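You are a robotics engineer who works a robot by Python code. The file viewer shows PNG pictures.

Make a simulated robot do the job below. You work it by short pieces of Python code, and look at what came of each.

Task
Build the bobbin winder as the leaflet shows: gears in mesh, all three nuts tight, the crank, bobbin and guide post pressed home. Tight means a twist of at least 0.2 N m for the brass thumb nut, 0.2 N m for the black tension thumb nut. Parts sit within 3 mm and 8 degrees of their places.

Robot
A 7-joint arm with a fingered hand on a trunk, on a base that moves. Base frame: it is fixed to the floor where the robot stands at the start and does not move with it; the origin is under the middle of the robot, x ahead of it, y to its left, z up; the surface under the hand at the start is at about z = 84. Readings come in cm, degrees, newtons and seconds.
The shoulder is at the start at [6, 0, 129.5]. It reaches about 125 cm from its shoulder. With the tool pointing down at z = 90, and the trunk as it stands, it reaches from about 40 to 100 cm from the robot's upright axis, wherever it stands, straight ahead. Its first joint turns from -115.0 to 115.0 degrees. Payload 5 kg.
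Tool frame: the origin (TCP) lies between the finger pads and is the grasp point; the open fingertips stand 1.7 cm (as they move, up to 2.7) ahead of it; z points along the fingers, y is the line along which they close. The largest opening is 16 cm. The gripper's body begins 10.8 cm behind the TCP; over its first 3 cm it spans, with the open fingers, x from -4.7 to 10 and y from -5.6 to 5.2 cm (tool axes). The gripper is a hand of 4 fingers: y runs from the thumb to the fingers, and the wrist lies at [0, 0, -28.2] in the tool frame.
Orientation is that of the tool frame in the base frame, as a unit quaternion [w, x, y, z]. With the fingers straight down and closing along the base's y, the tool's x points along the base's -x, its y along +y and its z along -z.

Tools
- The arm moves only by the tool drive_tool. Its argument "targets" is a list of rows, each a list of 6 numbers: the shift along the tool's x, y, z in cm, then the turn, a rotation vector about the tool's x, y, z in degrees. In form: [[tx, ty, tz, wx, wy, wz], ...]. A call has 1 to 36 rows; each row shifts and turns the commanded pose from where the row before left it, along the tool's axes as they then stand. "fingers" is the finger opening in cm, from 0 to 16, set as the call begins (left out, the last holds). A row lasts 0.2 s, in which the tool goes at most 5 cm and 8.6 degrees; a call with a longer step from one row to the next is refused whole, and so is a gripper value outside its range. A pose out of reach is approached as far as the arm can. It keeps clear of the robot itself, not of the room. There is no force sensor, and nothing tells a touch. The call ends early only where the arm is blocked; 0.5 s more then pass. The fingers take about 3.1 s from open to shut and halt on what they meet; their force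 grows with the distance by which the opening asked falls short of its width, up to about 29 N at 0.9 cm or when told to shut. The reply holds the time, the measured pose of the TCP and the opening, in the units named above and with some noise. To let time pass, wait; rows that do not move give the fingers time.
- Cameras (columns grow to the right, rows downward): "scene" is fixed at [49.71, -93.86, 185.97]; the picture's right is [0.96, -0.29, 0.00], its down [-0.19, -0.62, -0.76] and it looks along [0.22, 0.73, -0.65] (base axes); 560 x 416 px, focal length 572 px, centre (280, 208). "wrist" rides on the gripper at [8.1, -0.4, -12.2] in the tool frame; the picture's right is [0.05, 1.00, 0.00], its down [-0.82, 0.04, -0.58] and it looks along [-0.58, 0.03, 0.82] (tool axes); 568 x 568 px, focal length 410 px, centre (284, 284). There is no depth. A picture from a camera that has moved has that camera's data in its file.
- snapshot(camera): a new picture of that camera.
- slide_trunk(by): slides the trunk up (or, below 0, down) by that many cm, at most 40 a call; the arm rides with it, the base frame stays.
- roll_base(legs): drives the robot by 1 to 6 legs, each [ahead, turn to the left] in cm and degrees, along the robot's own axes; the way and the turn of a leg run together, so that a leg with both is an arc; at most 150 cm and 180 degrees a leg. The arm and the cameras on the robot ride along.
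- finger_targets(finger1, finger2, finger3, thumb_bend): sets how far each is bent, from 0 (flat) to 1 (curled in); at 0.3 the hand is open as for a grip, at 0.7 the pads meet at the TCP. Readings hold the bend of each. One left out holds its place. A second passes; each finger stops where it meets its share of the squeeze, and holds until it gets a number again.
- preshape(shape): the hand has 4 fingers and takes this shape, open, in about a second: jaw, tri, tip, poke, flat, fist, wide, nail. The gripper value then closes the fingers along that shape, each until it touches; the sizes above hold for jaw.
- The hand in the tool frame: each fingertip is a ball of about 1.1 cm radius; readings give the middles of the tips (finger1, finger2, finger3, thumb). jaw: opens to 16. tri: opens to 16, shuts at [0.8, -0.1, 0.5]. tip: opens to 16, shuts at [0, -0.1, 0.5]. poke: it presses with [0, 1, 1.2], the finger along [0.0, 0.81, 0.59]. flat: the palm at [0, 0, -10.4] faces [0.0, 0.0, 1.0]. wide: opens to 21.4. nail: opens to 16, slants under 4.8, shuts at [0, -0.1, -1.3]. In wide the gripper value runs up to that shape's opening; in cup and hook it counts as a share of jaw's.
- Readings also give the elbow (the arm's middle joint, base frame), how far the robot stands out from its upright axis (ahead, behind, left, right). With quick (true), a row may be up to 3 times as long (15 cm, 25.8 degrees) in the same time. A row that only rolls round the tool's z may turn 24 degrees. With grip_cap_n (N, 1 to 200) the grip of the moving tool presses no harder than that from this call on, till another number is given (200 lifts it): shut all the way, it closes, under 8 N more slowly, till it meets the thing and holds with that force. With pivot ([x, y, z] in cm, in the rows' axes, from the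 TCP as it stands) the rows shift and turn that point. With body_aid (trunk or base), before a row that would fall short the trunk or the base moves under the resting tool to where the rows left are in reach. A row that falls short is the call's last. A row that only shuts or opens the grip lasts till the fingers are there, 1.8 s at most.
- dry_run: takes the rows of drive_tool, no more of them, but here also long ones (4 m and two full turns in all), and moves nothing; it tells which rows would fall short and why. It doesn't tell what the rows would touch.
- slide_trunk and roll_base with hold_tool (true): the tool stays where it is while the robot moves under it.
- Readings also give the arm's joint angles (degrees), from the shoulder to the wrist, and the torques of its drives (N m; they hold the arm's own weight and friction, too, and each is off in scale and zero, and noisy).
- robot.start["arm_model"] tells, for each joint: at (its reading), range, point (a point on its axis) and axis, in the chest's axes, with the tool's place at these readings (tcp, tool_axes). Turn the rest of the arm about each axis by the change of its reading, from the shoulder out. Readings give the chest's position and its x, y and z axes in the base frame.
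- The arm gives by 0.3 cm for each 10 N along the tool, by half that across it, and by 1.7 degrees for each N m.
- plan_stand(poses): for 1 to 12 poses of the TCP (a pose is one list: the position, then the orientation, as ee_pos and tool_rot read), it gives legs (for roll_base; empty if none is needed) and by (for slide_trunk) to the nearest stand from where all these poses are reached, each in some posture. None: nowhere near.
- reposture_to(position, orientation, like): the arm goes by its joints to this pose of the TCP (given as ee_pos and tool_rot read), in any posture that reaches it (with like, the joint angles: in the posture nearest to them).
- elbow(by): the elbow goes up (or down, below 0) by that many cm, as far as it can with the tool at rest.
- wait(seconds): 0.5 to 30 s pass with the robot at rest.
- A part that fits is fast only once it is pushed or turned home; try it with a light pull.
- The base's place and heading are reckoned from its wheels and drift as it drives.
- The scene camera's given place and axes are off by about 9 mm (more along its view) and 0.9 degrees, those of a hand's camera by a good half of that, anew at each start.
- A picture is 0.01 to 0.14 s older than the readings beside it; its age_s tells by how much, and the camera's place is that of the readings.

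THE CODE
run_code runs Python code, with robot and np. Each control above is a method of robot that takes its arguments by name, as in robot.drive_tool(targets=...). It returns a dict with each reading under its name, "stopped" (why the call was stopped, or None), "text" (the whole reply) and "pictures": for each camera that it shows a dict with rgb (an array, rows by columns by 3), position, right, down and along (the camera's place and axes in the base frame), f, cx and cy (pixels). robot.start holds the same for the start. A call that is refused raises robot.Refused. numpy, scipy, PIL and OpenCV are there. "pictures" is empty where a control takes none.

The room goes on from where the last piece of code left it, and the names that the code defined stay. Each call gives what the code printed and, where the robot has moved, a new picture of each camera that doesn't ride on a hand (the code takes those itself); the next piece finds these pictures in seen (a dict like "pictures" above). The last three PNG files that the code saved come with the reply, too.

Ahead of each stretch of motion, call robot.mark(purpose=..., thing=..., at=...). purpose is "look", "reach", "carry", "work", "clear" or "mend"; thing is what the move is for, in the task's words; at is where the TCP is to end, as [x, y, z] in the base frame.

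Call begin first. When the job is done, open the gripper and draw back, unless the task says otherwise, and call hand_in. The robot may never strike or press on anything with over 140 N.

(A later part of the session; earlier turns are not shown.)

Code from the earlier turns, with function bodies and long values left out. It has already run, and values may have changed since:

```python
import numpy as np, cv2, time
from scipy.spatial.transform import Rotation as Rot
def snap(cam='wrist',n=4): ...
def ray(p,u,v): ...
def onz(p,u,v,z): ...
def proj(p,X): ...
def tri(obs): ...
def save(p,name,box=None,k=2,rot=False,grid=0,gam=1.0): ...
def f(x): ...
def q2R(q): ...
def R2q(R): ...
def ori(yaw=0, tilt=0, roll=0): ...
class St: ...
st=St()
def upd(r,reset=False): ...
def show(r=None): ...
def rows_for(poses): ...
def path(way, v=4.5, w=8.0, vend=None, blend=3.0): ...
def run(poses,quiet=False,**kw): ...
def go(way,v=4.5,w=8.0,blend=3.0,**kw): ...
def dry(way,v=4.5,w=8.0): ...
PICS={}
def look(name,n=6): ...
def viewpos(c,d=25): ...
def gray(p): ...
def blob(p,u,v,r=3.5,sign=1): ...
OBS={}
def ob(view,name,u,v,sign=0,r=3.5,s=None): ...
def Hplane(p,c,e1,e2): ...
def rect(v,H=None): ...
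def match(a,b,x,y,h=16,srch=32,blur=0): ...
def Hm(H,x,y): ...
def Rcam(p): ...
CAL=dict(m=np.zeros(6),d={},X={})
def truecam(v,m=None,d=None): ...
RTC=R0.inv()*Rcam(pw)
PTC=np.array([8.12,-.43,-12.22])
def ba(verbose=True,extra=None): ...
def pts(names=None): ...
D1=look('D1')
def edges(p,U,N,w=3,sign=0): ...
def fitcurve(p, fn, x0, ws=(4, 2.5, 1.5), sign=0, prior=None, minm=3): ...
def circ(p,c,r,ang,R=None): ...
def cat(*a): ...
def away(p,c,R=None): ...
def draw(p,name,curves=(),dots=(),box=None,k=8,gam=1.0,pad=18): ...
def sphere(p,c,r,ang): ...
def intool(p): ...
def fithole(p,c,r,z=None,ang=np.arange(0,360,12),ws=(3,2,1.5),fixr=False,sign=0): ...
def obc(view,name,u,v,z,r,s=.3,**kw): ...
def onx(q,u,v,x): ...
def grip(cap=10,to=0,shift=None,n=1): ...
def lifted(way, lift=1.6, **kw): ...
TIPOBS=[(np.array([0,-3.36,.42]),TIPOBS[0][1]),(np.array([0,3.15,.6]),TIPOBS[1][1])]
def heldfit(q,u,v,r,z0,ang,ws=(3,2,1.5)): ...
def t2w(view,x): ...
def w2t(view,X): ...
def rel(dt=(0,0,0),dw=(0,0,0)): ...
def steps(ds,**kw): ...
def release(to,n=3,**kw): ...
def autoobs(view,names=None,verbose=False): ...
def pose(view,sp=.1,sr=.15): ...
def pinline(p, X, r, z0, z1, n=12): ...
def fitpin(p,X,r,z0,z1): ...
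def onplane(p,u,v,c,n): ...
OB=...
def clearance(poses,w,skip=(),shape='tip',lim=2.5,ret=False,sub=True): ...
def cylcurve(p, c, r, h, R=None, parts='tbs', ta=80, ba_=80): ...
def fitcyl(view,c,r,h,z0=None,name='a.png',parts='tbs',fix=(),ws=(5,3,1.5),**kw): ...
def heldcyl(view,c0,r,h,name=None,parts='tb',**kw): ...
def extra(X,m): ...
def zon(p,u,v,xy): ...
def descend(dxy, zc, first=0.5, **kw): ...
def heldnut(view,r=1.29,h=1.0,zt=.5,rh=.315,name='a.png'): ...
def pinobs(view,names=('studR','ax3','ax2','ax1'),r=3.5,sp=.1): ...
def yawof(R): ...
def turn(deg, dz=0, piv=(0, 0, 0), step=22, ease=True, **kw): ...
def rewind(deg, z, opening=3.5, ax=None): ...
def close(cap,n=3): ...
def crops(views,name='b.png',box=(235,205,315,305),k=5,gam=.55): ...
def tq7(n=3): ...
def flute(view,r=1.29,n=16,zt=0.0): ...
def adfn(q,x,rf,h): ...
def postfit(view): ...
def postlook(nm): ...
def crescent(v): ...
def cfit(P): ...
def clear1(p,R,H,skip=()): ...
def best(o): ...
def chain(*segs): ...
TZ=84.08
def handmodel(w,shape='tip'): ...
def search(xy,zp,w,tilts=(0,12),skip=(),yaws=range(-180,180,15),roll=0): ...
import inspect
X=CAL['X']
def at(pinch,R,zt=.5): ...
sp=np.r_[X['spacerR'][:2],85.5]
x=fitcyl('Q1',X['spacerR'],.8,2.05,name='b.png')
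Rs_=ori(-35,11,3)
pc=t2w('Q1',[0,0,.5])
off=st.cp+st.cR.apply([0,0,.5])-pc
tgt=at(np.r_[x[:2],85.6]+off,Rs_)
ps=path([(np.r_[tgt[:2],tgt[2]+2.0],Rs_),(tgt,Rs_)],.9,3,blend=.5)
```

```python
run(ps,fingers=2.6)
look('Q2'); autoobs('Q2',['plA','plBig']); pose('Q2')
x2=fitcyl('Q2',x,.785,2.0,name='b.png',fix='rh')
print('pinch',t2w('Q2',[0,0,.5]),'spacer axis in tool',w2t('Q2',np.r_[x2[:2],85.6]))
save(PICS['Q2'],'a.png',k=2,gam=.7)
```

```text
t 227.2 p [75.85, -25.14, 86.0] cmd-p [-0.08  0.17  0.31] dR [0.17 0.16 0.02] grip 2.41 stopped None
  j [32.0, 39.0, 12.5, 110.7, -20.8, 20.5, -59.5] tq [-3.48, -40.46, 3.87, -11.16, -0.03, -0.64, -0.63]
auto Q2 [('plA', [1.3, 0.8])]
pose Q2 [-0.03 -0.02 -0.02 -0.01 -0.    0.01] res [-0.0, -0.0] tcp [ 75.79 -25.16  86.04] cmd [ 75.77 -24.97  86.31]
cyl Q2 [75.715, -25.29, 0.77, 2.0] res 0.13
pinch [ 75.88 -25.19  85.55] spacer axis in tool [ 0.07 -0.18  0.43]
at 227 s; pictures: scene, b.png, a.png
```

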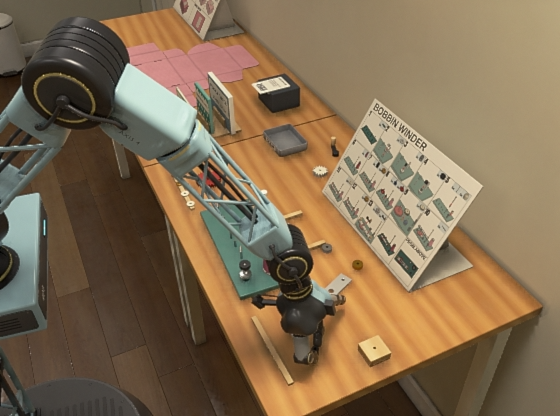

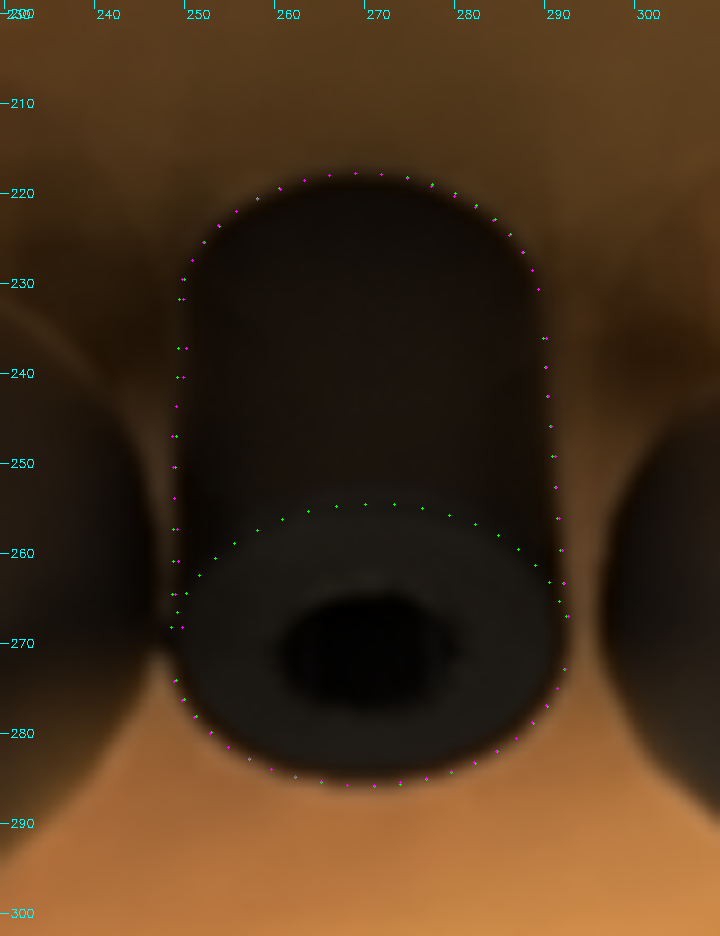

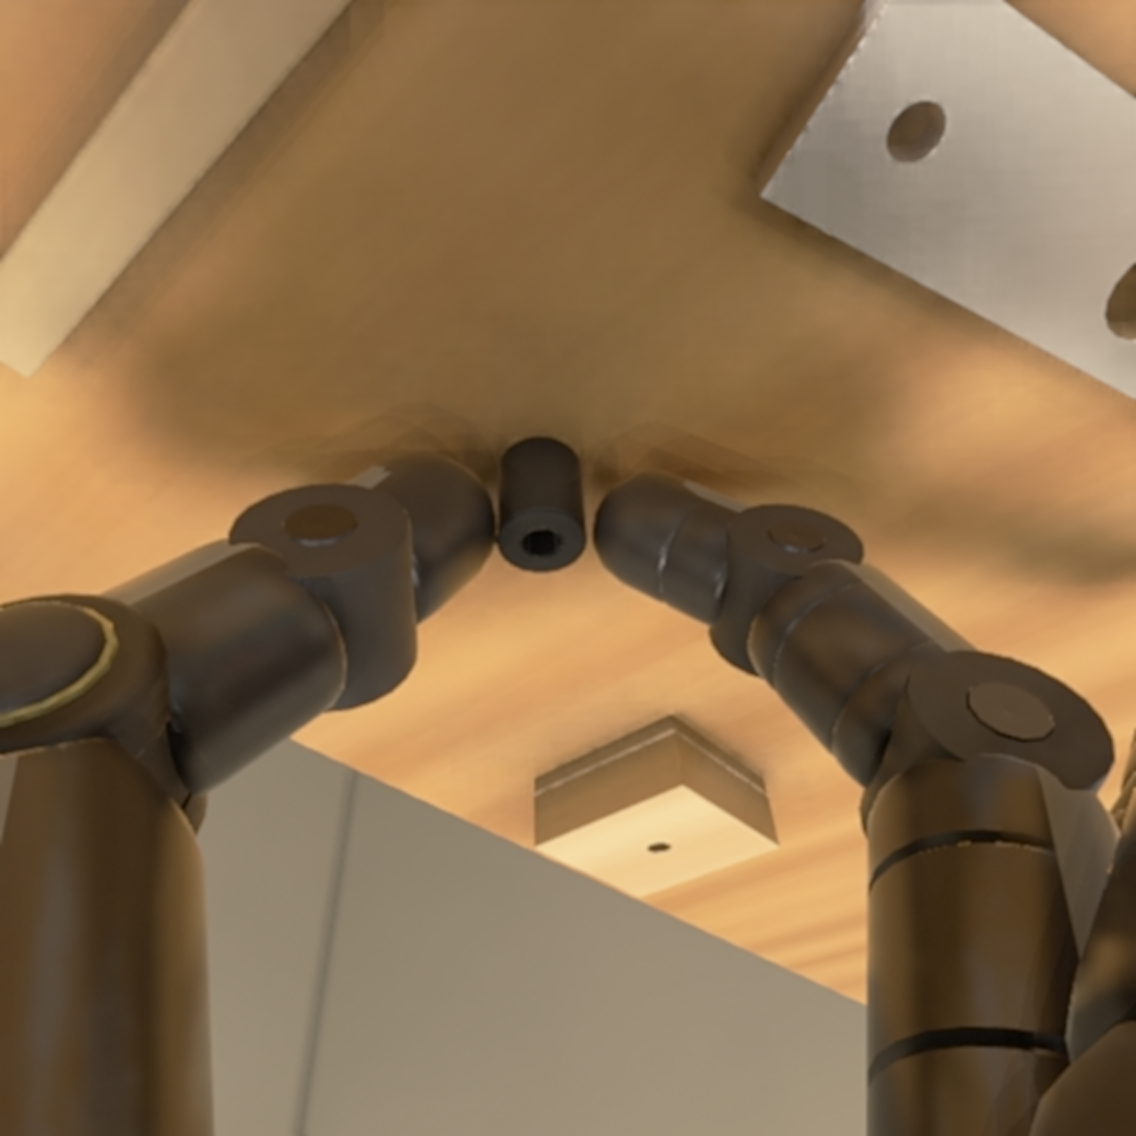

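```python
print(st.r['fingertips'])
def plan(way,v=4.5,w=8.0,blend=3.0,lift=1.6):
    p0,R0_=st.cp.copy(),st.cR
    first=[(p0+[0,0,.5],R0_),(p0+[0,0,lift],R0_)] if lift else []
    if lift: st.cp=first[-1][0]
    ps=path(way,v,w,blend=blend); st.cp=p0
    return first+ps
sR=X['studR']
OFF=np.array([-.05,.17,.27])
end=at(np.r_[sR[:2],92.2]+OFF,Rs_)
way=[(np.array([72,-21,93.]),None),(np.array([62.5,-3,95.]),None),(np.array([64.0,4.6,94.5]),None),(end,None)]
ps=plan(way); clearance(ps,1.2,skip=['spacerR'],lim=2.5); print(np.round([p for p,R in ps],1))
```

```text
[[3.07, 11.98, -1.07], [-0.06, 1.99, 0.47], [-3.11, 12.28, -1.43], [0.01, -2.28, 0.34]]
clear 12 [('cone3', -1.07, 'idle', 7), ('cone2', -0.93, 'idle', 7), ('post', 0.85, 'idle', 9), ('table', 0.97, 'ttip', 0), ('knob', 1.31, 'idle', 11), ('studR', 1.73, 'ttip', 11), ('tnut', 1.91, 'idle', 6), ('cone1', 2.19, 'idle', 5), ('tstud', 2.49, 'idle', 6)]
[[ 75.8 -25.   86.8]
 [ 75.8 -25.   87.9]
 [ 74.7 -23.8  89.4]
 [ 72.4 -21.2  92.2]
 [ 70.2 -17.6  93.4]
 [ 68.2 -13.7  93.8]
 [ 66.1  -9.8  94.2]
 [ 64.   -5.9  94.7]
 [ 62.9  -1.7  94.9]
 [ 63.7   2.6  94.6]
 [ 65.9   5.2  93.7]
 [ 67.4   5.7  93. ]]
at 227 s; pictures: none, as the robot has not moved
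```

```python
way=[(np.array([68,-22,95.]),None),(np.array([60.5,-8,96.]),None),(np.array([62.5,5.4,95.]),None),(end,None)]
ps=plan(way); clearance(ps,1.2,skip=['spacerR'],lim=2.5); print(np.round([p for p,R in ps],1))
```

```text
clear 14 [('table', 0.97, 'ttip', 0), ('knob', 1.31, 'idle', 13), ('post', 1.66, 'idle', 13), ('studR', 1.73, 'ttip', 13), ('cone3', 1.94, 'idle', 8), ('cone2', 2.08, 'idle', 8)]
[[ 75.8 -25.   86.8]
 [ 75.8 -25.   87.9]
 [ 74.3 -24.4  89.3]
 [ 71.4 -23.3  91.9]
 [ 68.4 -21.8  94.4]
 [ 66.1 -18.5  95.2]
 [ 64.2 -14.9  95.5]
 [ 62.2 -11.2  95.8]
 [ 60.9  -7.4  95.9]
 [ 61.2  -3.3  95.6]
 [ 61.8   0.8  95.3]
 [ 63.    4.6  94.8]
 [ 65.9   5.6  93.6]
 [ 67.4   5.7  93. ]]
at 227 s; pictures: none, as the robot has not moved
```

```python
r=close(10,1); print(r['grip_width'],r['fingertips'],r['clock'])
robot.mark(purpose='carry',thing='black spacer',at=at(np.r_[sR[:2],87.2],Rs_).tolist())
run(ps)
look('Q3'); pinobs('Q3',['studR','ax3','ax2'])
save(PICS['Q3'],'a.png',k=2,gam=.7)
f=heldcyl('Q3',w2t('Q2',np.r_[x2[:2],TZ]),.785,2.0,name='b.png',parts='tb')
```

```text
1.36 [[2.98, 11.38, -0.67], [-0.03, 1.5, 0.47], [-3.02, 11.39, -0.71], [0.05, -1.84, 0.24]] 228.7
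t 232.0 p [67.68, 5.64, 92.58] cmd-p [-0.26  0.03  0.38] dR [0.06 0.19 0.01] grip 1.3 stopped None
  j [-1.1, 23.7, 8.8, 127.9, -26.6, 20.5, -22.2] tq [-3.86, -29.88, 1.52, -10.92, -0.16, -0.54, -0.55]
pose Q3 [ 0.14 -0.04  0.09 -0.19  0.05  0.48] res [7.9, 1.5, -2.1, -0.2, -0.0, -0.5] tcp [67.81  5.68 92.64] cmd [67.42  5.67 92.96]
held Q3 foot world [67.85  5.58 90.62] tool [ 0.3  -0.16  1.99] res 0.13
at 232 s; pictures: scene, a.png, b.png
```

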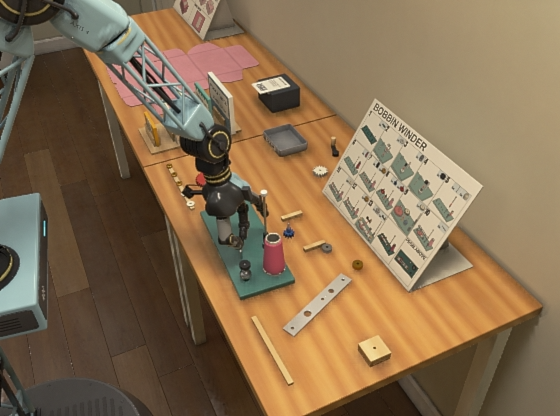

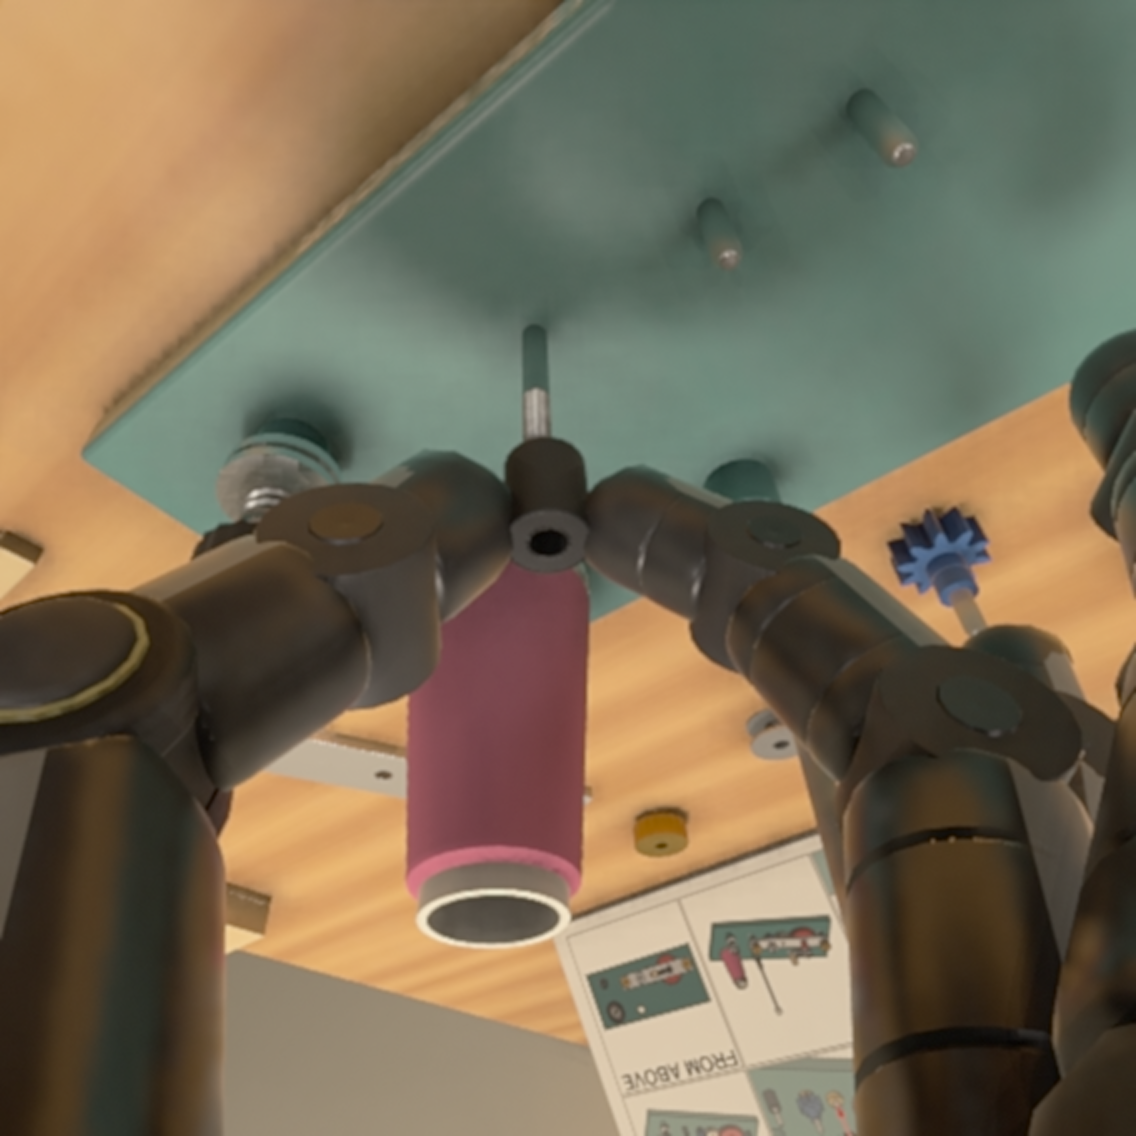

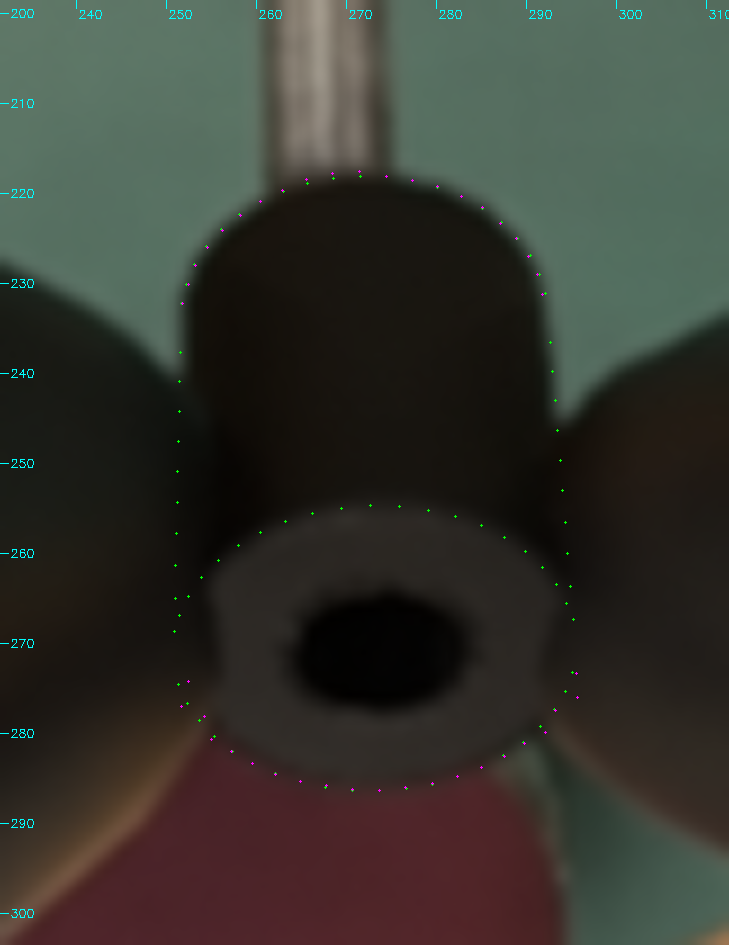

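```python
PZ=85.69
def pincurve(p,c,r,z1,z0=PZ):
    c=np.r_[c[:2],z0]; aw=away(p,c,None)
    return cat(circ(p,c,r,aw+180+np.arange(-75,76,15)),cylcurve(p,c,r,z1-z0,parts='s'))
def pinfoot(view,name,z1,r=.29,z0=PZ,img=None):
    p=truecam(view); c=CAL['X'][name]
    x,E,res=fitcurve(p,lambda x:pincurve(p,x,x[2],z1,z0),[c[0],c[1],r],ws=(5,3,1.5),prior=lambda x:[(x[2]-r)*20],minm=1.5)
    print('pin',name,x,'off',x[:2]-c[:2],'res',round(res,2))
    if img: draw(p,img,[pincurve(p,x,x[2],z1,z0)[0]],[E],k=10)
    return x[:2]
OBS.pop(('Q3','studR')); pose('Q3')
s=pinfoot('Q3','studR',87.6,img='a.png'); pinfoot('Q3','ax3',87.2,img='c.png'); pinfoot('Q3','ax2',87.5)
f=heldcyl('Q3',w2t('Q2',np.r_[x2[:2],TZ]),.785,2.0,parts='tb'); print('needed',s-f[:2])
```

```text
pose Q3 [-0.01 -0.1   0.19  0.01  0.    0.01] res [-0.6, 0.4, 0.4, -0.2] tcp [67.66  5.62 92.73] cmd [67.42  5.67 92.96]
pin studR [67.71  5.37  0.29] off [ 0.15 -0.1 ] res 0.06
pin ax3 [67.28 10.09  0.3 ] off [ 0.15 -0.01] res 0.24
pin ax2 [66.98 13.44  0.31] off [0.15 0.07] res 0.1
held Q3 foot world [67.7   5.53 90.71] tool [ 0.3  -0.16  1.99] res 0.12
needed [ 0.01 -0.16]
at 232 s; pictures: a.png, c.png
```

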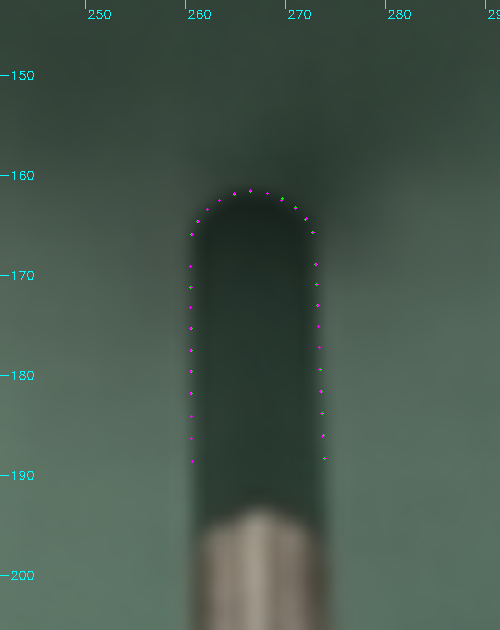

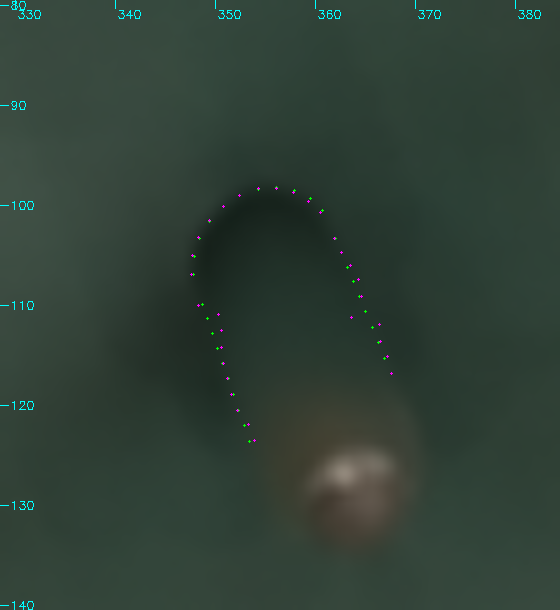

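```python
PINS=['studR','ax3','ax2','ax1','studL']
def footobs(view,names=PINS,quiet=False,z0=None):
    p=truecam(view); got=[]
    for n in names:
        c=CAL['X'].get(n+'f',np.r_[CAL['X'][n][:2],85.8]); uv=proj(p,c); d=(c-p['position'])@p['along']
        if d<3 or d>30 or not(15<uv[0]<553 and 15<uv[1]<553): continue
        try: x,E,res=fitcurve(p,lambda x:pincurve(p,x,x[2],c[2]+1.3,c[2]),[c[0],c[1],.295],ws=(5,3,1.5),prior=lambda x:[(x[2]-.295)*10],minm=1.0)
        except Exception as e: continue
        U,N=pincurve(p,x,x[2],c[2]+1.3,c[2]); e=np.abs(((U-E)*N).sum(1))
        col=p['rgb'][int(round(uv[1])),int(round(uv[0]))]
        if res<.25 and np.mean(e[:11]<.5)>.8 and abs(x[2]-.297)<.03 and np.hypot(*(x[:2]-c[:2]))<.4 and col[1]>col[0]*1.15:
            u2=proj(p,np.r_[x[:2],c[2]]); OBS[(view,n+'f')]=(u2[0],u2[1],.4); got.append((n,np.round(x[:2]-c[:2],2).tolist()))
    if not quiet: print('feet',view,got)
for v in PICS:
    if PICS[v]['f']<500 and v not in('A0','L1','L2'): footobs(v)
```

```text
feet F0 [('ax3', [0.02, -0.0]), ('ax2', [0.0, 0.02])]
feet W0 []
feet D1 []
feet D2 []
feet D3 []
feet D4 [('studR', [0.04, 0.01])]
feet D5 [('studR', [0.0, 0.07])]
feet D6 [('studR', [0.03, -0.06])]
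feet D7 [('studR', [0.07, -0.07])]
feet E1 []
feet E2 []
feet E3 [('studR', [0.02, 0.01])]
feet E4 [('studR', [0.02, 0.0])]
feet E5 [('studR', [0.04, -0.03])]
feet E6 [('studR', [0.08, -0.0])]
feet G1 []
feet G2 []
feet G3 []
feet G4 []
feet G5 []
feet G6 []
feet G7 [('studR', [0.04, 0.06]), ('ax3', [0.04, 0.07]), ('ax2', [0.04, 0.09]), ('ax1', [0.04, 0.11])]
feet G8 [('studR', [-0.04, 0.03]), ('ax3', [-0.04, 0.03]), ('ax2', [-0.05, 0.05]), ('ax1', [-0.05, 0.1])]
feet H1 [('studR', [0.01, 0.01]), ('ax3', [0.01, 0.01])]
feet H2 [('studR', [0.02, -0.0])]
feet H3 [('studR', [0.05, -0.02])]
feet H4 [('studR', [0.06, 0.05])]
feet H5 [('studR', [0.02, -0.0])]
feet H6 [('studR', [0.01, 0.02])]
feet H7 [('studR', [0.02, 0.02])]
feet H8 [('ax2', [-0.0, 0.09])]
feet H9 [('ax3', [0.01, 0.15]), ('ax2', [0.0, 0.16])]
feet H10 [('ax3', [0.02, 0.08]), ('ax2', [0.01, 0.11]), ('ax1', [0.01, 0.13])]
feet H11 [('studR', [0.02, 0.03]), ('ax3', [0.01, 0.04]), ('ax2', [-0.0, 0.04]), ('ax1', [-0.0, 0.07])]
feet N1 []
feet N2 []
feet N3 []
feet N4 [('studR', [0.0, -0.02]), ('ax3', [0.0, 0.01]), ('ax2', [-0.01, 0.04])]
feet N5 [('studR', [0.02, -0.03]), ('ax3', [0.02, -0.0]), ('ax2', [0.01, 0.02])]
feet N6 [('studR', [0.02, 0.01]), ('ax3', [0.02, 0.02]), ('ax2', [0.01, 0.04])]
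feet N7 [('studR', [0.04, 0.03]), ('ax3', [0.03, 0.04])]
feet N8 [('studR', [-0.04, 0.07]), ('ax2', [-0.03, 0.13])]
feet N9 [('ax1', [0.03, 0.14])]
feet N10 [('studR', [0.13, 0.06]), ('ax3', [0.14, 0.09]), ('ax2', [0.13, 0.12])]
feet N11 [('studR', [0.02, 0.02]), ('ax3', [0.04, 0.03]), ('ax2', [0.04, 0.06]), ('ax1', [0.06, 0.13])]
feet N12 [('studR', [0.04, 0.03]), ('ax3', [0.04, 0.05]), ('ax2', [0.03, 0.07]), ('ax1', [0.03, 0.13])]
feet N13 [('studR', [-0.06, -0.08]), ('ax3', [-0.06, -0.07]), ('ax2', [-0.07, -0.06]), ('ax1', [-0.06, -0.02])]
feet N13b [('studR', [0.01, -0.01]), ('ax3', [0.01, 0.01]), ('ax2', [0.01, 0.04]), ('ax1', [0.02, 0.11])]
feet N14 [('studR', [0.1, 0.12]), ('ax1', [0.09, 0.22])]
feet N15 [('ax1', [0.1, 0.21])]
feet N16_0 [('studR', [0.0, -0.05]), ('ax2', [0.01, -0.06]), ('ax1', [0.01, 0.0])]
feet N16_1 [('studR', [-0.0, -0.07]), ('ax2', [-0.01, -0.1]), ('ax1', [-0.02, -0.04])]
feet N16_2 [('studR', [0.07, -0.04]), ('ax2', [0.07, -0.06])]
feet N17 [('studR', [0.11, 0.04]), ('ax3', [0.1, 0.09]), ('ax2', [0.09, 0.13])]
feet W1 []
feet W2 []
feet W3 [('studR', [-0.01, 0.02]), ('ax3', [0.0, 0.02])]
feet W4 [('studR', [0.08, 0.02])]
feet W5 []
feet W6 []
feet P1 []
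feet P2 []
feet P3 []
feet P4 []
feet P5 [('ax3', [0.01, -0.01])]
feet P6 [('studR', [0.0, 0.0]), ('ax3', [0.01, 0.01])]
feet P7 [('studR', [0.0, 0.01]), ('ax3', [-0.0, 0.01])]
feet P8 [('studR', [0.0, 0.0]), ('ax3', [-0.0, -0.01])]
feet P9 [('studR', [-0.0, 0.0]), ('ax3', [-0.01, 0.0])]
feet P10 [('studR', [0.0, 0.01]), ('ax3', [-0.0, 0.0])]
feet P11 [('studR', [-0.0, 0.0]), ('ax3', [-0.0, 0.02])]
feet P12 [('studR', [-0.0, -0.0]), ('ax3', [-0.01, -0.01])]
feet P13 [('studR', [-0.0, -0.01]), ('ax3', [0.0, -0.01])]
feet P14 [('studR', [0.0, -0.01]), ('ax3', [0.0, -0.02])]
feet C1 []
feet C2 []
feet C3 [('studR', [-0.02, 0.01]), ('ax3', [-0.02, 0.03]), ('ax2', [-0.03, 0.05])]
feet C4 [('ax3', [0.07, 0.02])]
feet C5 [('ax3', [0.09, 0.07])]
feet Q1 []
feet Q2 []
feet Q3 [('studR', [0.1, -0.06]), ('ax3', [0.1, -0.0]), ('ax2', [0.1, 0.05])]
at 232 s; pictures: none, as the robot has not moved
```

```python
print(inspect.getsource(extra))
for n in PINS[:4]: CAL['X'][n+'f']=np.r_[CAL['X'][n][:2],85.8]
extra0=extra
def extra2(Xs,m):
    o=list(extra0(Xs,m)); fs=[n for n in ('studRf','ax3f','ax2f','ax1f','studLf') if n in Xs]
    o+=[(Xs[n][2]-Xs['studRf'][2])/.005 for n in fs[1:]]
    return o
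import time; t0=time.time()
ba(False,extra2); print(time.time()-t0, CAL['m'])
for n in PINS: print(n,CAL['X'][n],CAL['X'].get(n+'f'),CAL['sd'].get(n+'f'))
print(CAL['d']['Q3'])
s=pinfoot('Q3','studR',87.6,z0=CAL['X']['studRf'][2])
f=heldcyl('Q3',[.3,-.16,1.99],.785,2.0,parts='tb'); print('needed',s-f[:2])
```

```text
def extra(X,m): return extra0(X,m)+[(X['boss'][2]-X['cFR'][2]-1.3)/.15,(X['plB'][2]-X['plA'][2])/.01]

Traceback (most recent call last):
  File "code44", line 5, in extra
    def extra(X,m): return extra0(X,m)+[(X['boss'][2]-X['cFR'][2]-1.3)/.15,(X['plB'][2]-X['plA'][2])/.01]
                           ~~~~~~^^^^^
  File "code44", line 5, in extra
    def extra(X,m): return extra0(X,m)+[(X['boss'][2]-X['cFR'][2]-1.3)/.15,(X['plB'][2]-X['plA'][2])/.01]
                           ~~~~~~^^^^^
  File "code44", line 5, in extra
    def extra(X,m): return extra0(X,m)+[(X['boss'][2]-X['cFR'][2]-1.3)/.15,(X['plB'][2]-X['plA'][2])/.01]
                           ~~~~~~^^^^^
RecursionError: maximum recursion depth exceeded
at 232 s; pictures: none, as the robot has not moved
```

```python
def extra(X,m):
    M=(RTC*Rot.from_rotvec(np.radians(m[3:]))).as_matrix(); q=dict(position=PTC+RTC.apply(m[:3]),right=M[:,0],down=M[:,1],along=M[:,2],f=D1['f'],cx=284,cy=284)
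    r=[proj(q,c)-uv for c,uv in TIPOBS]
    out=[*((r[0]+r[1])/2/1.5),(r[0][0]-r[1][0])/1.5]
    out+=list((X['boss']-X['tstud'])[:2]/.01)
    out+=list(np.diff([X[n][2] for n in ('plA','plBig','plId','plBl','plB')])/.01)
    out+=list(np.diff([X[n][2] for n in ('cFL','cFR','cBL','cBR')])/.03)
    out+=list(np.diff([X[n][2] for n in ('studRf','ax3f','ax2f','ax1f','studLf') if n in X])/.005)
    return out
t0=time.time(); m_old=CAL['m'].copy()
ba(False,extra); print(time.time()-t0, CAL['m'],m_old)
X=CAL['X']
for n in PINS: print(n,X[n],X.get(n+'f'),CAL['sd'].get(n+'f'))
print(CAL['d']['Q3'],X['cFR'],X['plA'])
s=pinfoot('Q3','studR',87.6,z0=X['studRf'][2])
f=heldcyl('Q3',[.3,-.16,1.99],.785,2.0,parts='tb'); print('needed',s-f[:2])
```

```text
37.70947623252869 [ 0.25  0.05  0.36 -0.08  0.25 -0.07] [ 0.26  0.04  0.33 -0.1   0.2  -0.04]
studR [67.58  5.47 89.99] [67.59  5.46 85.82] [0.01 0.01 0.02]
ax3 [67.14 10.09 87.92] [67.15 10.1  85.82] [0.01 0.02 0.02]
ax2 [66.83 13.37 88.26] [66.84 13.39 85.82] [0.01 0.02 0.02]
ax1 [66.31 18.89 88.53] [66.33 18.95 85.82] [0.02 0.03 0.02]
studL [65.83 24.15 89.91] None None
[ 0.   -0.09  0.04  0.01  0.1  -0.02] [64.34 -6.29 85.66] [ 73.24 -17.68  84.61]
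pin studR [67.59  5.46  0.29] off [ 0.02 -0.01] res 0.05
held Q3 foot world [67.73  5.53 90.56] tool [ 0.28 -0.15  2.  ] res 0.12
needed [-0.14 -0.07]
at 232 s; pictures: none, as the robot has not moved
```

```python
PZ=85.82
def pincurve(p,c,r,z1,z0=PZ):
    c=np.r_[c[:2],z0]; aw=away(p,c,None)
    return cat(circ(p,c,r,aw+180+np.arange(-75,76,15)),cylcurve(p,c,r,z1-z0,parts='s'))
def locate(view,names=PINS):
    for n in names: OBS.pop((view,n+'f'),None)
    footobs(view,names); pose(view); footobs(view,names,True); 
descend(np.array([-.14,-.07])*.85,st.cp[2]-1.3)
look('Q4'); locate('Q4')
f=heldcyl('Q4',[.28,-.15,2.0],.785,2.0,parts='tb',name='b.png'); print('needed',X['studRf'][:2]-f[:2])
crops(['Q3','Q4'],'a.png',box=(225,150,325,310),k=5)
```

```text
t 233.0 p [67.52, 5.46, 91.32] cmd-p [-0.22  0.15  0.34] dR [-0.01  0.33 -0.  ] grip 1.31 stopped None
  j [-2.3, 24.8, 7.3, 128.6, -27.8, 18.4, -20.9] tq [-3.07, -31.65, 1.72, -9.21, -0.3, -0.28, -0.6]
feet Q4 [('studR', [-0.05, 0.02]), ('ax3', [-0.04, 0.02]), ('ax2', [-0.04, 0.02])]
pose Q4 [ 0.05 -0.02 -0.   -0.02 -0.01  0.02] res [0.1, 0.1, 0.0, -0.0, -0.1, -0.0] tcp [67.36  5.53 91.27] cmd [67.3   5.61 91.66]
held Q4 foot world [67.77  5.27 88.93] tool [-0.03 -0.11  2.39] res 0.12
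needed [-0.19  0.2 ]
at 233 s; pictures: scene, b.png, a.png
```

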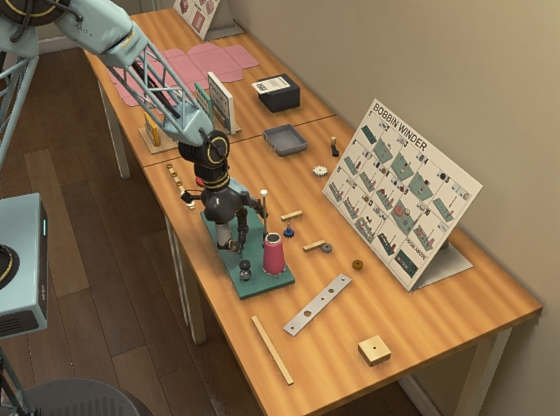

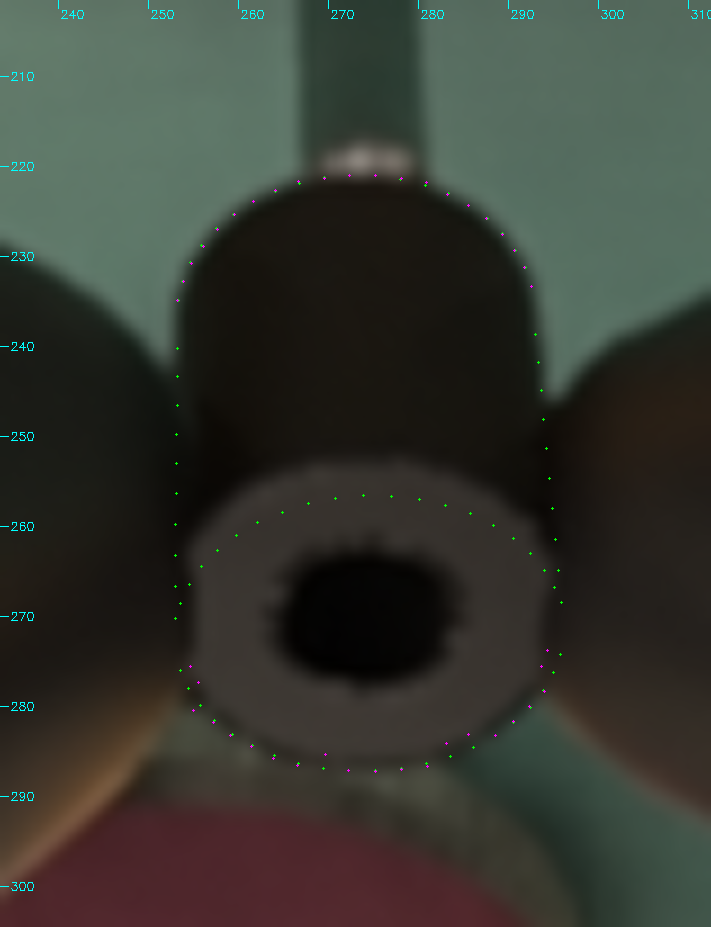

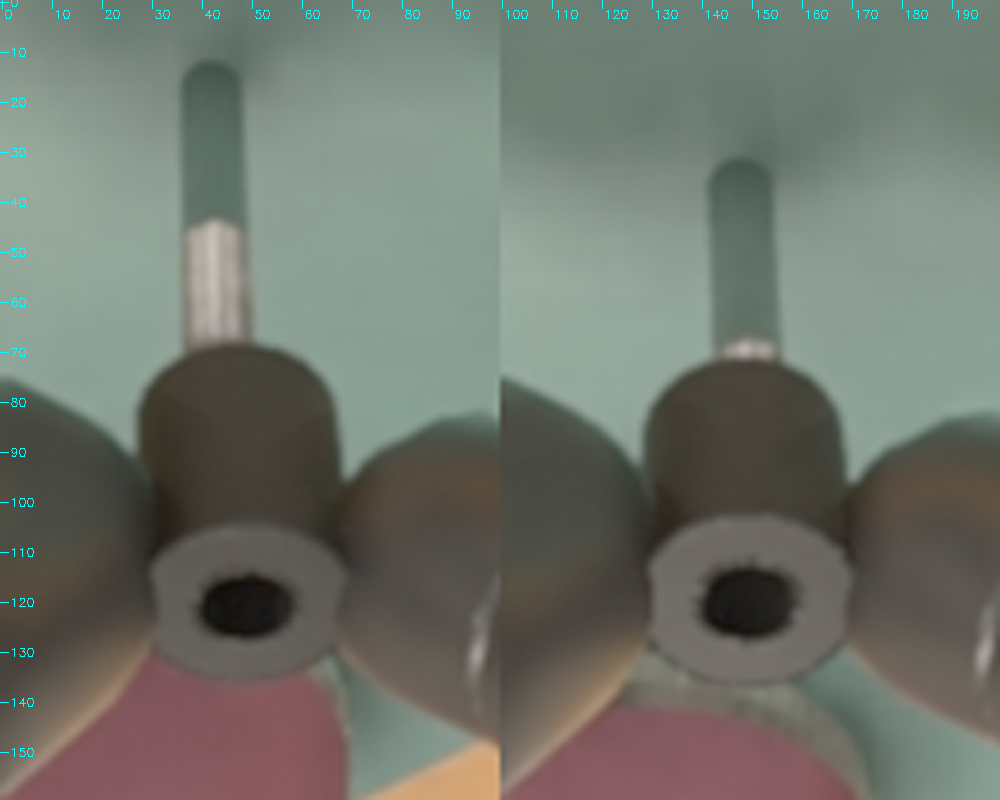

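```python
print(t2w('Q4',[0,-.1,.5]))
d=X['studRf'][:2]-t2w('Q4',[0.0,-.1,.5])[:2]; print(d)
descend(d*.6,88.3)
look('Q5'); locate('Q5'); print('pinch',t2w('Q5',[0,-.1,.5]))
f=heldcyl('Q5',[.28,-.15,2.0],.785,2.0,parts='tb',name='b.png')
save(PICS['Q5'],'a.png',k=2,gam=.7)
```

```text
[67.4   5.42 90.77]
[0.19 0.05]
t 234.4 p [67.68, 5.58, 87.94] cmd-p [-0.27  0.06  0.36] dR [-0.01  0.33 -0.  ] grip 1.31 stopped None
  j [-5.4, 28.6, 3.7, 128.7, -30.2, 14.4, -18.1] tq [-4.18, -33.2, 1.06, -8.76, -0.19, -0.37, -0.47]
feet Q5 [('ax3', [0.08, 0.05]), ('ax2', [0.07, 0.04])]
pose Q5 [-0.08 -0.04 -0.    0.01  0.01 -0.01] res [-0.2, -0.1, 0.1, 0.1] tcp [67.51  5.51 87.84] cmd [67.41  5.64 88.3 ]
pinch [67.54  5.4  87.35]
held Q5 foot world [67.64  5.4  85.75] tool [ 0.24 -0.13  2.08] res 0.21
at 234 s; pictures: scene, b.png, a.png
```

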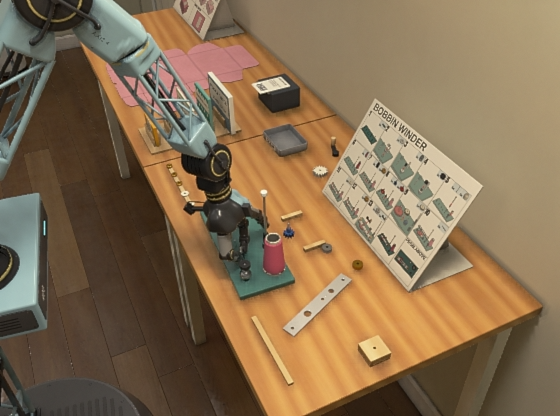

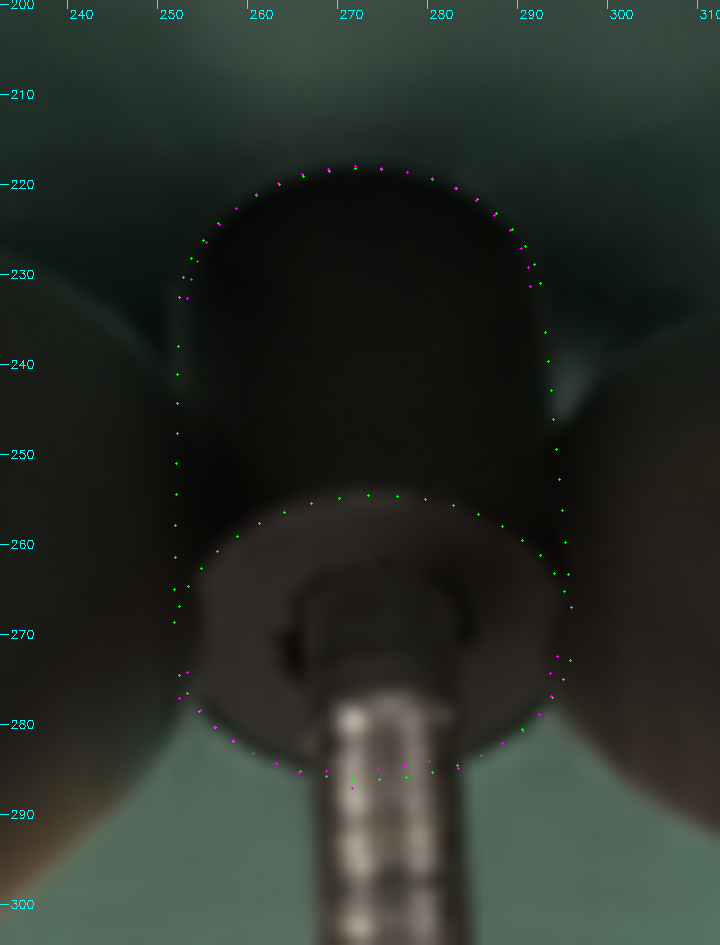

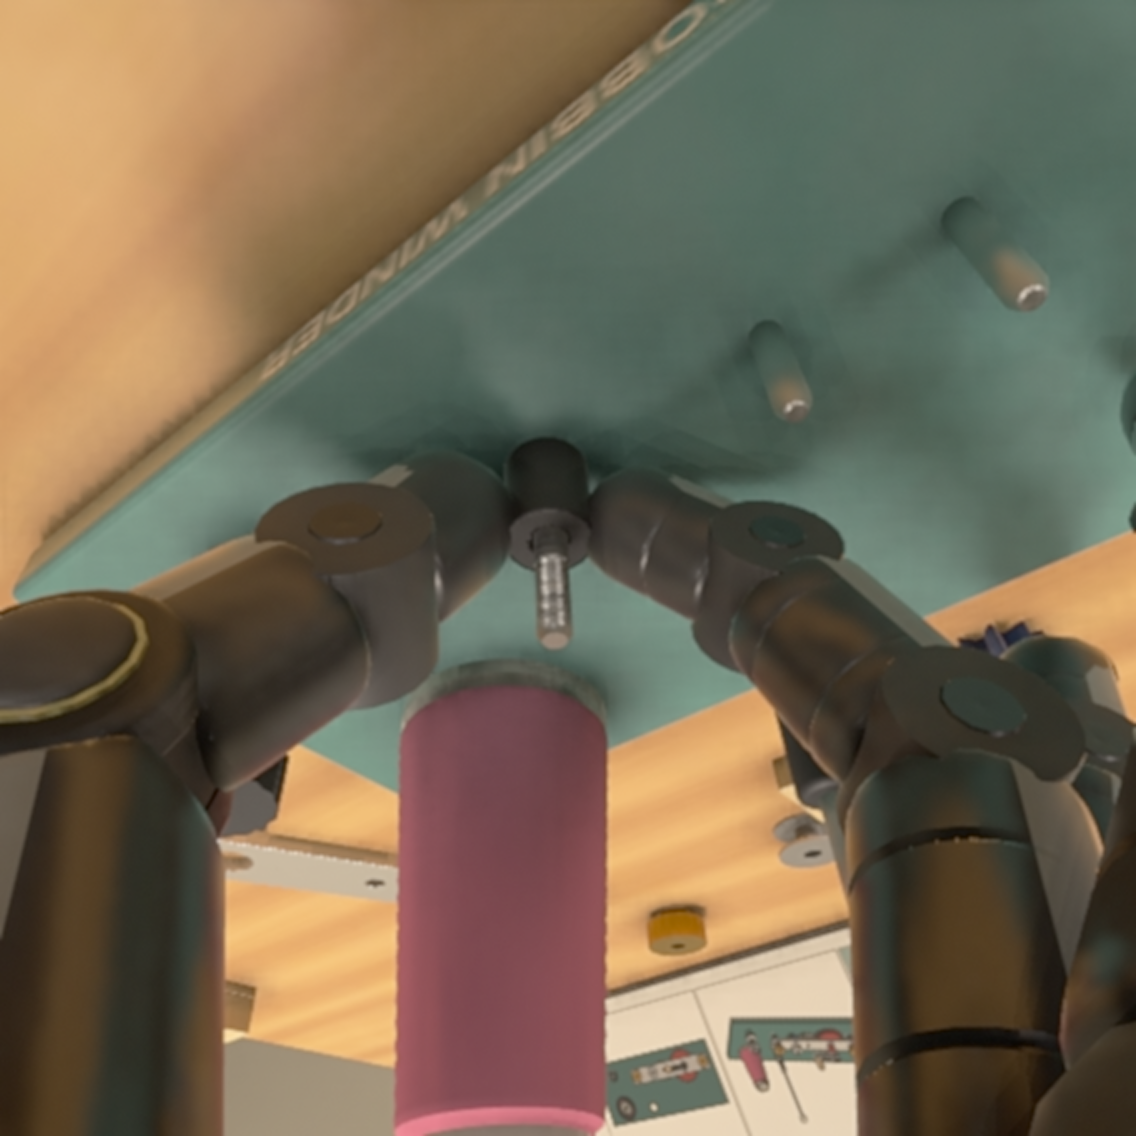

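```python
del OB['spacerR']; OB['spR']=(*X['studRf'][:2],.8,87.85)
for n in ('ax1','ax2','ax3','studR'): OB[n]=(*X[n+'f'][:2],.3,X[n][2])
BW=[np.array([57.89,41.27,85.46]),np.array([57.12,46.25,85.46]),np.array([56.35,51.2,85.46])]
for i,b in enumerate(BW): OB[f'bw{i+1}']=(b[0],b[1],.9,85.46)
for n in ('ww1','ww2'): OB[n]=(*X[n][:2],1.2,85.25)
for n in ('ax3','ax2','ax1'):
    print(n); search(X[n],87.15,2.6,tilts=(0,8),skip=[n],yaws=list(range(-120,-30,10))+list(range(50,130,10)))
for i,b in enumerate(BW):
    print('bw',i+1); search(b,85.35,3.0,tilts=(0,8),skip=[f'bw{i+1}'],yaws=list(range(-120,-30,10))+list(range(60,140,10)))
print('spacerL'); search(X['spacerL'],85.6,3.0,tilts=(0,),skip=['spacerL'],yaws=range(-180,180,15))
print('studL'); search(X['studL'],87.3,2.6,tilts=(0,),skip=['studL'],yaws=range(-180,180,15))
```

```text
ax3
 tilt 0 -120:-1.3(cone1) -110:0.3(post) -100:0.1(socke) -90:-1.1(post) -80:-0.9(post) -70:0.2(post) -60:0.3(knob) -50:0.7(knob) -40:0.6(knob) 50:0.6(knob) 60:0.4(post) 70:-0.0(post) 80:0.2(post) 90:0.8(knob) 100:0.4(knob) 110:0.3(knob) 120:0.3(knob)
 tilt 8 -120:-1.1(cone1) -110:0.4(post) -100:-0.7(post) -90:-1.1(post) -80:0.2(post) -70:1.1(blue) -60:1.8 -50:1.4(ax2) -40:0.9(ax2) 50:1.0(ax2) 60:0.9(post) 70:0.2(post) 80:-0.1(post) 90:0.3(post) 100:0.4(knob) 110:-0.5(knob) 120:-1.1(knob)
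ax2
 tilt 0 -120:-0.5(socke) -110:-1.6(sleev) -100:-0.8(socke) -90:0.8(socke) -80:1.1(blue) -70:2.1 -60:1.7 -50:1.3(ax3) -40:0.8(ax3) 50:0.8(ax3) 60:1.2(ax3) 70:1.6 80:2.1 90:2.1 100:2.1 110:2.2 120:1.0(post)
 tilt 8 -120:-0.5(socke) -110:-1.8(sleev) -100:-0.8(socke) -90:0.9(socke) -80:1.4(blue) -70:2.1 -60:1.7 -50:1.3(ax3) -40:0.8(ax3) 50:0.6(ax3) 60:1.1(ax3) 70:1.6 80:2.0 90:1.2(knob) 100:0.7(knob) 110:0.5(knob) 120:0.7(knob)
ax1
 tilt 0 -120:0.8(socke) -110:2.4 -100:2.9 -90:3.8 -80:4.2 -70:3.8 -60:3.4 -50:2.8 -40:2.2 50:2.1 60:2.8 70:3.4 80:3.8 90:4.2 100:4.1 110:3.2 120:2.7
 tilt 8 -120:1.1(socke) -110:2.7 -100:3.1 -90:4.1 -80:4.2 -70:3.8 -60:3.3 -50:2.6 -40:1.8 50:2.0 60:2.6 70:3.2 80:3.7 90:4.2 100:3.6 110:2.1 120:1.1(post)
bw 1
 tilt 0 -120:-1.1(redG) -110:-1.4(red) -100:-1.1(redG) -90:-1.1(redG) -80:-1.1(redG) -70:-1.3(red) -60:-1.1(redG) -50:-1.1(redG) -40:0.2(redG) 60:0.7(redG) 70:0.4(redG) 80:0.2(redG) 90:0.2(redG) 100:0.3(redG) 110:0.5(redG) 120:0.8(redG) 130:1.2(redG)
 tilt 8 -120:-1.5(redG) -110:-1.5(redG) -100:-1.5(redG) -90:-1.5(redG) -80:-1.2(red) -70:-1.1(red) -60:-0.7(redG) -50:-0.7(redG) -40:0.3(redG) 60:0.8(redG) 70:0.5(redG) 80:0.3(redG) 90:0.2(redG) 100:0.2(redG) 110:0.4(redG) 120:0.7(redG) 130:1.1(redG)
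bw 2
 tilt 0 -120:-1.1(redG) -110:-1.1(redG) -100:-1.6(red) -90:-1.1(redG) -80:-1.1(redG) -70:-1.2(space) -60:0.0(space) -50:0.4(space) -40:-1.2(space) 60:1.8 70:2.1 80:2.3 90:2.6 100:3.0 110:3.1 120:2.6 130:2.1
 tilt 8 -120:-1.5(redG) -110:-1.1(red) -100:-1.2(red) -90:-0.7(redG) -80:-0.7(redG) -70:-1.5(space) -60:0.1(space) -50:0.3(space) -40:-0.7(space) 60:1.7 70:2.0 80:2.2 90:2.4 100:2.8 110:3.1 120:2.6 130:2.2
bw 3
 tilt 0 -120:-0.9(redG) -110:-0.6(redG) -100:-1.0(space) -90:-1.1(rack) -80:-1.1(rack) -70:-0.9(rack) -60:-1.2(space) -50:-0.6(rack) -40:-2.0(rack) 60:1.5(rack) 70:2.3 80:2.7 90:3.2 100:3.6 110:3.2 120:2.8 130:2.3
 tilt 8 -120:-1.0(rack) -110:-1.9(rack) -100:-2.6(rack) -90:-2.9(rack) -80:-3.0(rack) -70:-2.4(rack) -60:-1.1(space) -50:-0.8(rack) -40:-2.2(rack) 60:1.7 70:2.2 80:2.7 90:3.2 100:3.6 110:3.2 120:2.8 130:2.2
spacerL
 tilt 0 -180:-0.9(redG) -165:-1.5(red) -150:-0.9(redG) -135:0.7(redG) -120:-0.2(rack) -105:-1.2(rack) -90:-1.8(rack) -75:-1.7(rack) -60:-1.0(rack) -45:-1.9(rack) -30:-3.7(rack) -15:-4.7(rack) 0:-4.8(rack) 15:-4.8(rack) 30:-4.7(rack) 45:-3.8(rack) 60:-2.1(rack) 75:-0.3(bw3) 90:-0.7(bw3) 105:-0.1(bw2) 120:-0.9(bw3) 135:-0.0(bw2) 150:-0.9(redG) 165:-1.8(red)
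studL
 tilt 0 -180:-0.3(ax1) -165:-0.2(ax1) -150:0.2(ax2) -135:1.8 -120:2.8 -105:3.6 -90:4.2 -75:3.9 -60:3.2 -45:2.4 -30:1.5(ax1) -15:0.8(ax1) 0:0.3(ax1) 15:0.4(ax1) 30:1.0(ax1) 45:1.4(ww1) 60:1.0(ww1) 75:1.4(ww1) 90:3.3 105:4.0 120:3.4 135:2.5 150:1.5(ax1) 165:-0.4(ax2)
at 234 s; pictures: none, as the robot has not moved
```

```python
search(X['ax3'],87.6,2.4,tilts=(0,-3,3),skip=['ax3'],yaws=range(80,100,3))
Rw=ori(99,0,0.5)
p0=st.cp.copy()
OFF=np.array([-.2,.1,.3])
way=[(p0+[0,0,4.6],None),(np.array([61.5,10,95.]),ori(-15,8,2)),(np.array([57,42,95.]),ori(85,1,.5)),(at(np.r_[BW[2][:2],88.0]+OFF,Rw),Rw)]
ps=plan(way,lift=0,blend=2.5); clearance(ps,3.0,lim=2.0); print(len(ps)); print(robot.dry_run(targets=rows_for(ps))['text'])
```

```text
tilt 0 80:0.3(post) 83:0.4(post) 86:0.6(post) 89:0.8(knob) 92:0.7(knob) 95:0.6(knob) 98:0.5(knob)
 tilt -3 80:0.4(post) 83:0.6(post) 86:0.9(post) 89:0.9(knob) 92:0.8(knob) 95:0.8(knob) 98:0.7(knob)
 tilt 3 80:0.1(post) 83:0.3(post) 86:0.4(post) 89:0.6(post) 92:0.7(knob) 95:0.5(knob) 98:0.4(knob)
clear 20 [('studR', 1.19, 'ttip', 0), ('spR', 1.61, 'ttip', 0), ('post', 1.64, 'idle', 0), ('tnut', 1.95, 'ttip', 0)]
20
every row is in reach
fingertips at the last pose, as now bent (base frame): [[46.8, 46.7, 88.3], [54.8, 51.0, 87.8], [45.8, 52.6, 88.4], [58.2, 51.5, 88.0]]
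at 234 s; pictures: scene
```

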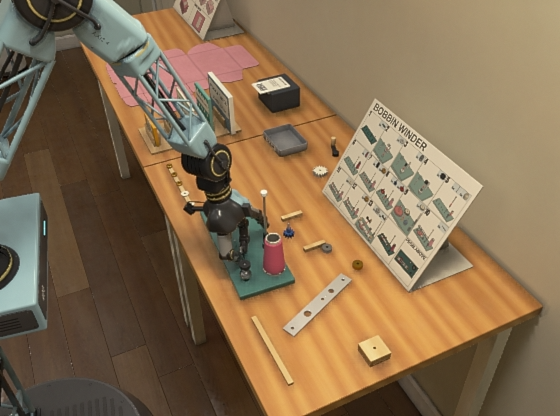

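```python
robot.mark(purpose='clear',thing='black spacer',at=(p0+[0,0,4.6]).tolist())
release(3.3,2)
robot.mark(purpose='reach',thing='brass washer',at=at(np.r_[BW[2][:2],85.35],Rw).tolist())
run(ps)
look('B1'); save(PICS['B1'],'a.png',k=2,gam=.7)
p=truecam('B1'); print([proj(p,b) for b in BW]); save(PICS['B1'],'b.png',(215,60,335,280),k=5,grid=10,gam=.7)
```

```text
t 240.7 p [56.17, 51.21, 88.22] cmd-p [-0.02  0.09  0.58] dR [ 0.22 -0.21  0.08] grip 3.37 stopped None
  j [-17.4, 49.9, 46.0, 102.0, -45.8, 49.6, -103.6] tq [-3.13, -39.77, 11.37, -9.84, -0.15, -0.13, -0.5]
[array([ 283.5, -113.9]), array([275.11,  94.35]), array([269.79, 229.21])]
at 241 s; pictures: scene, a.png, b.png
```

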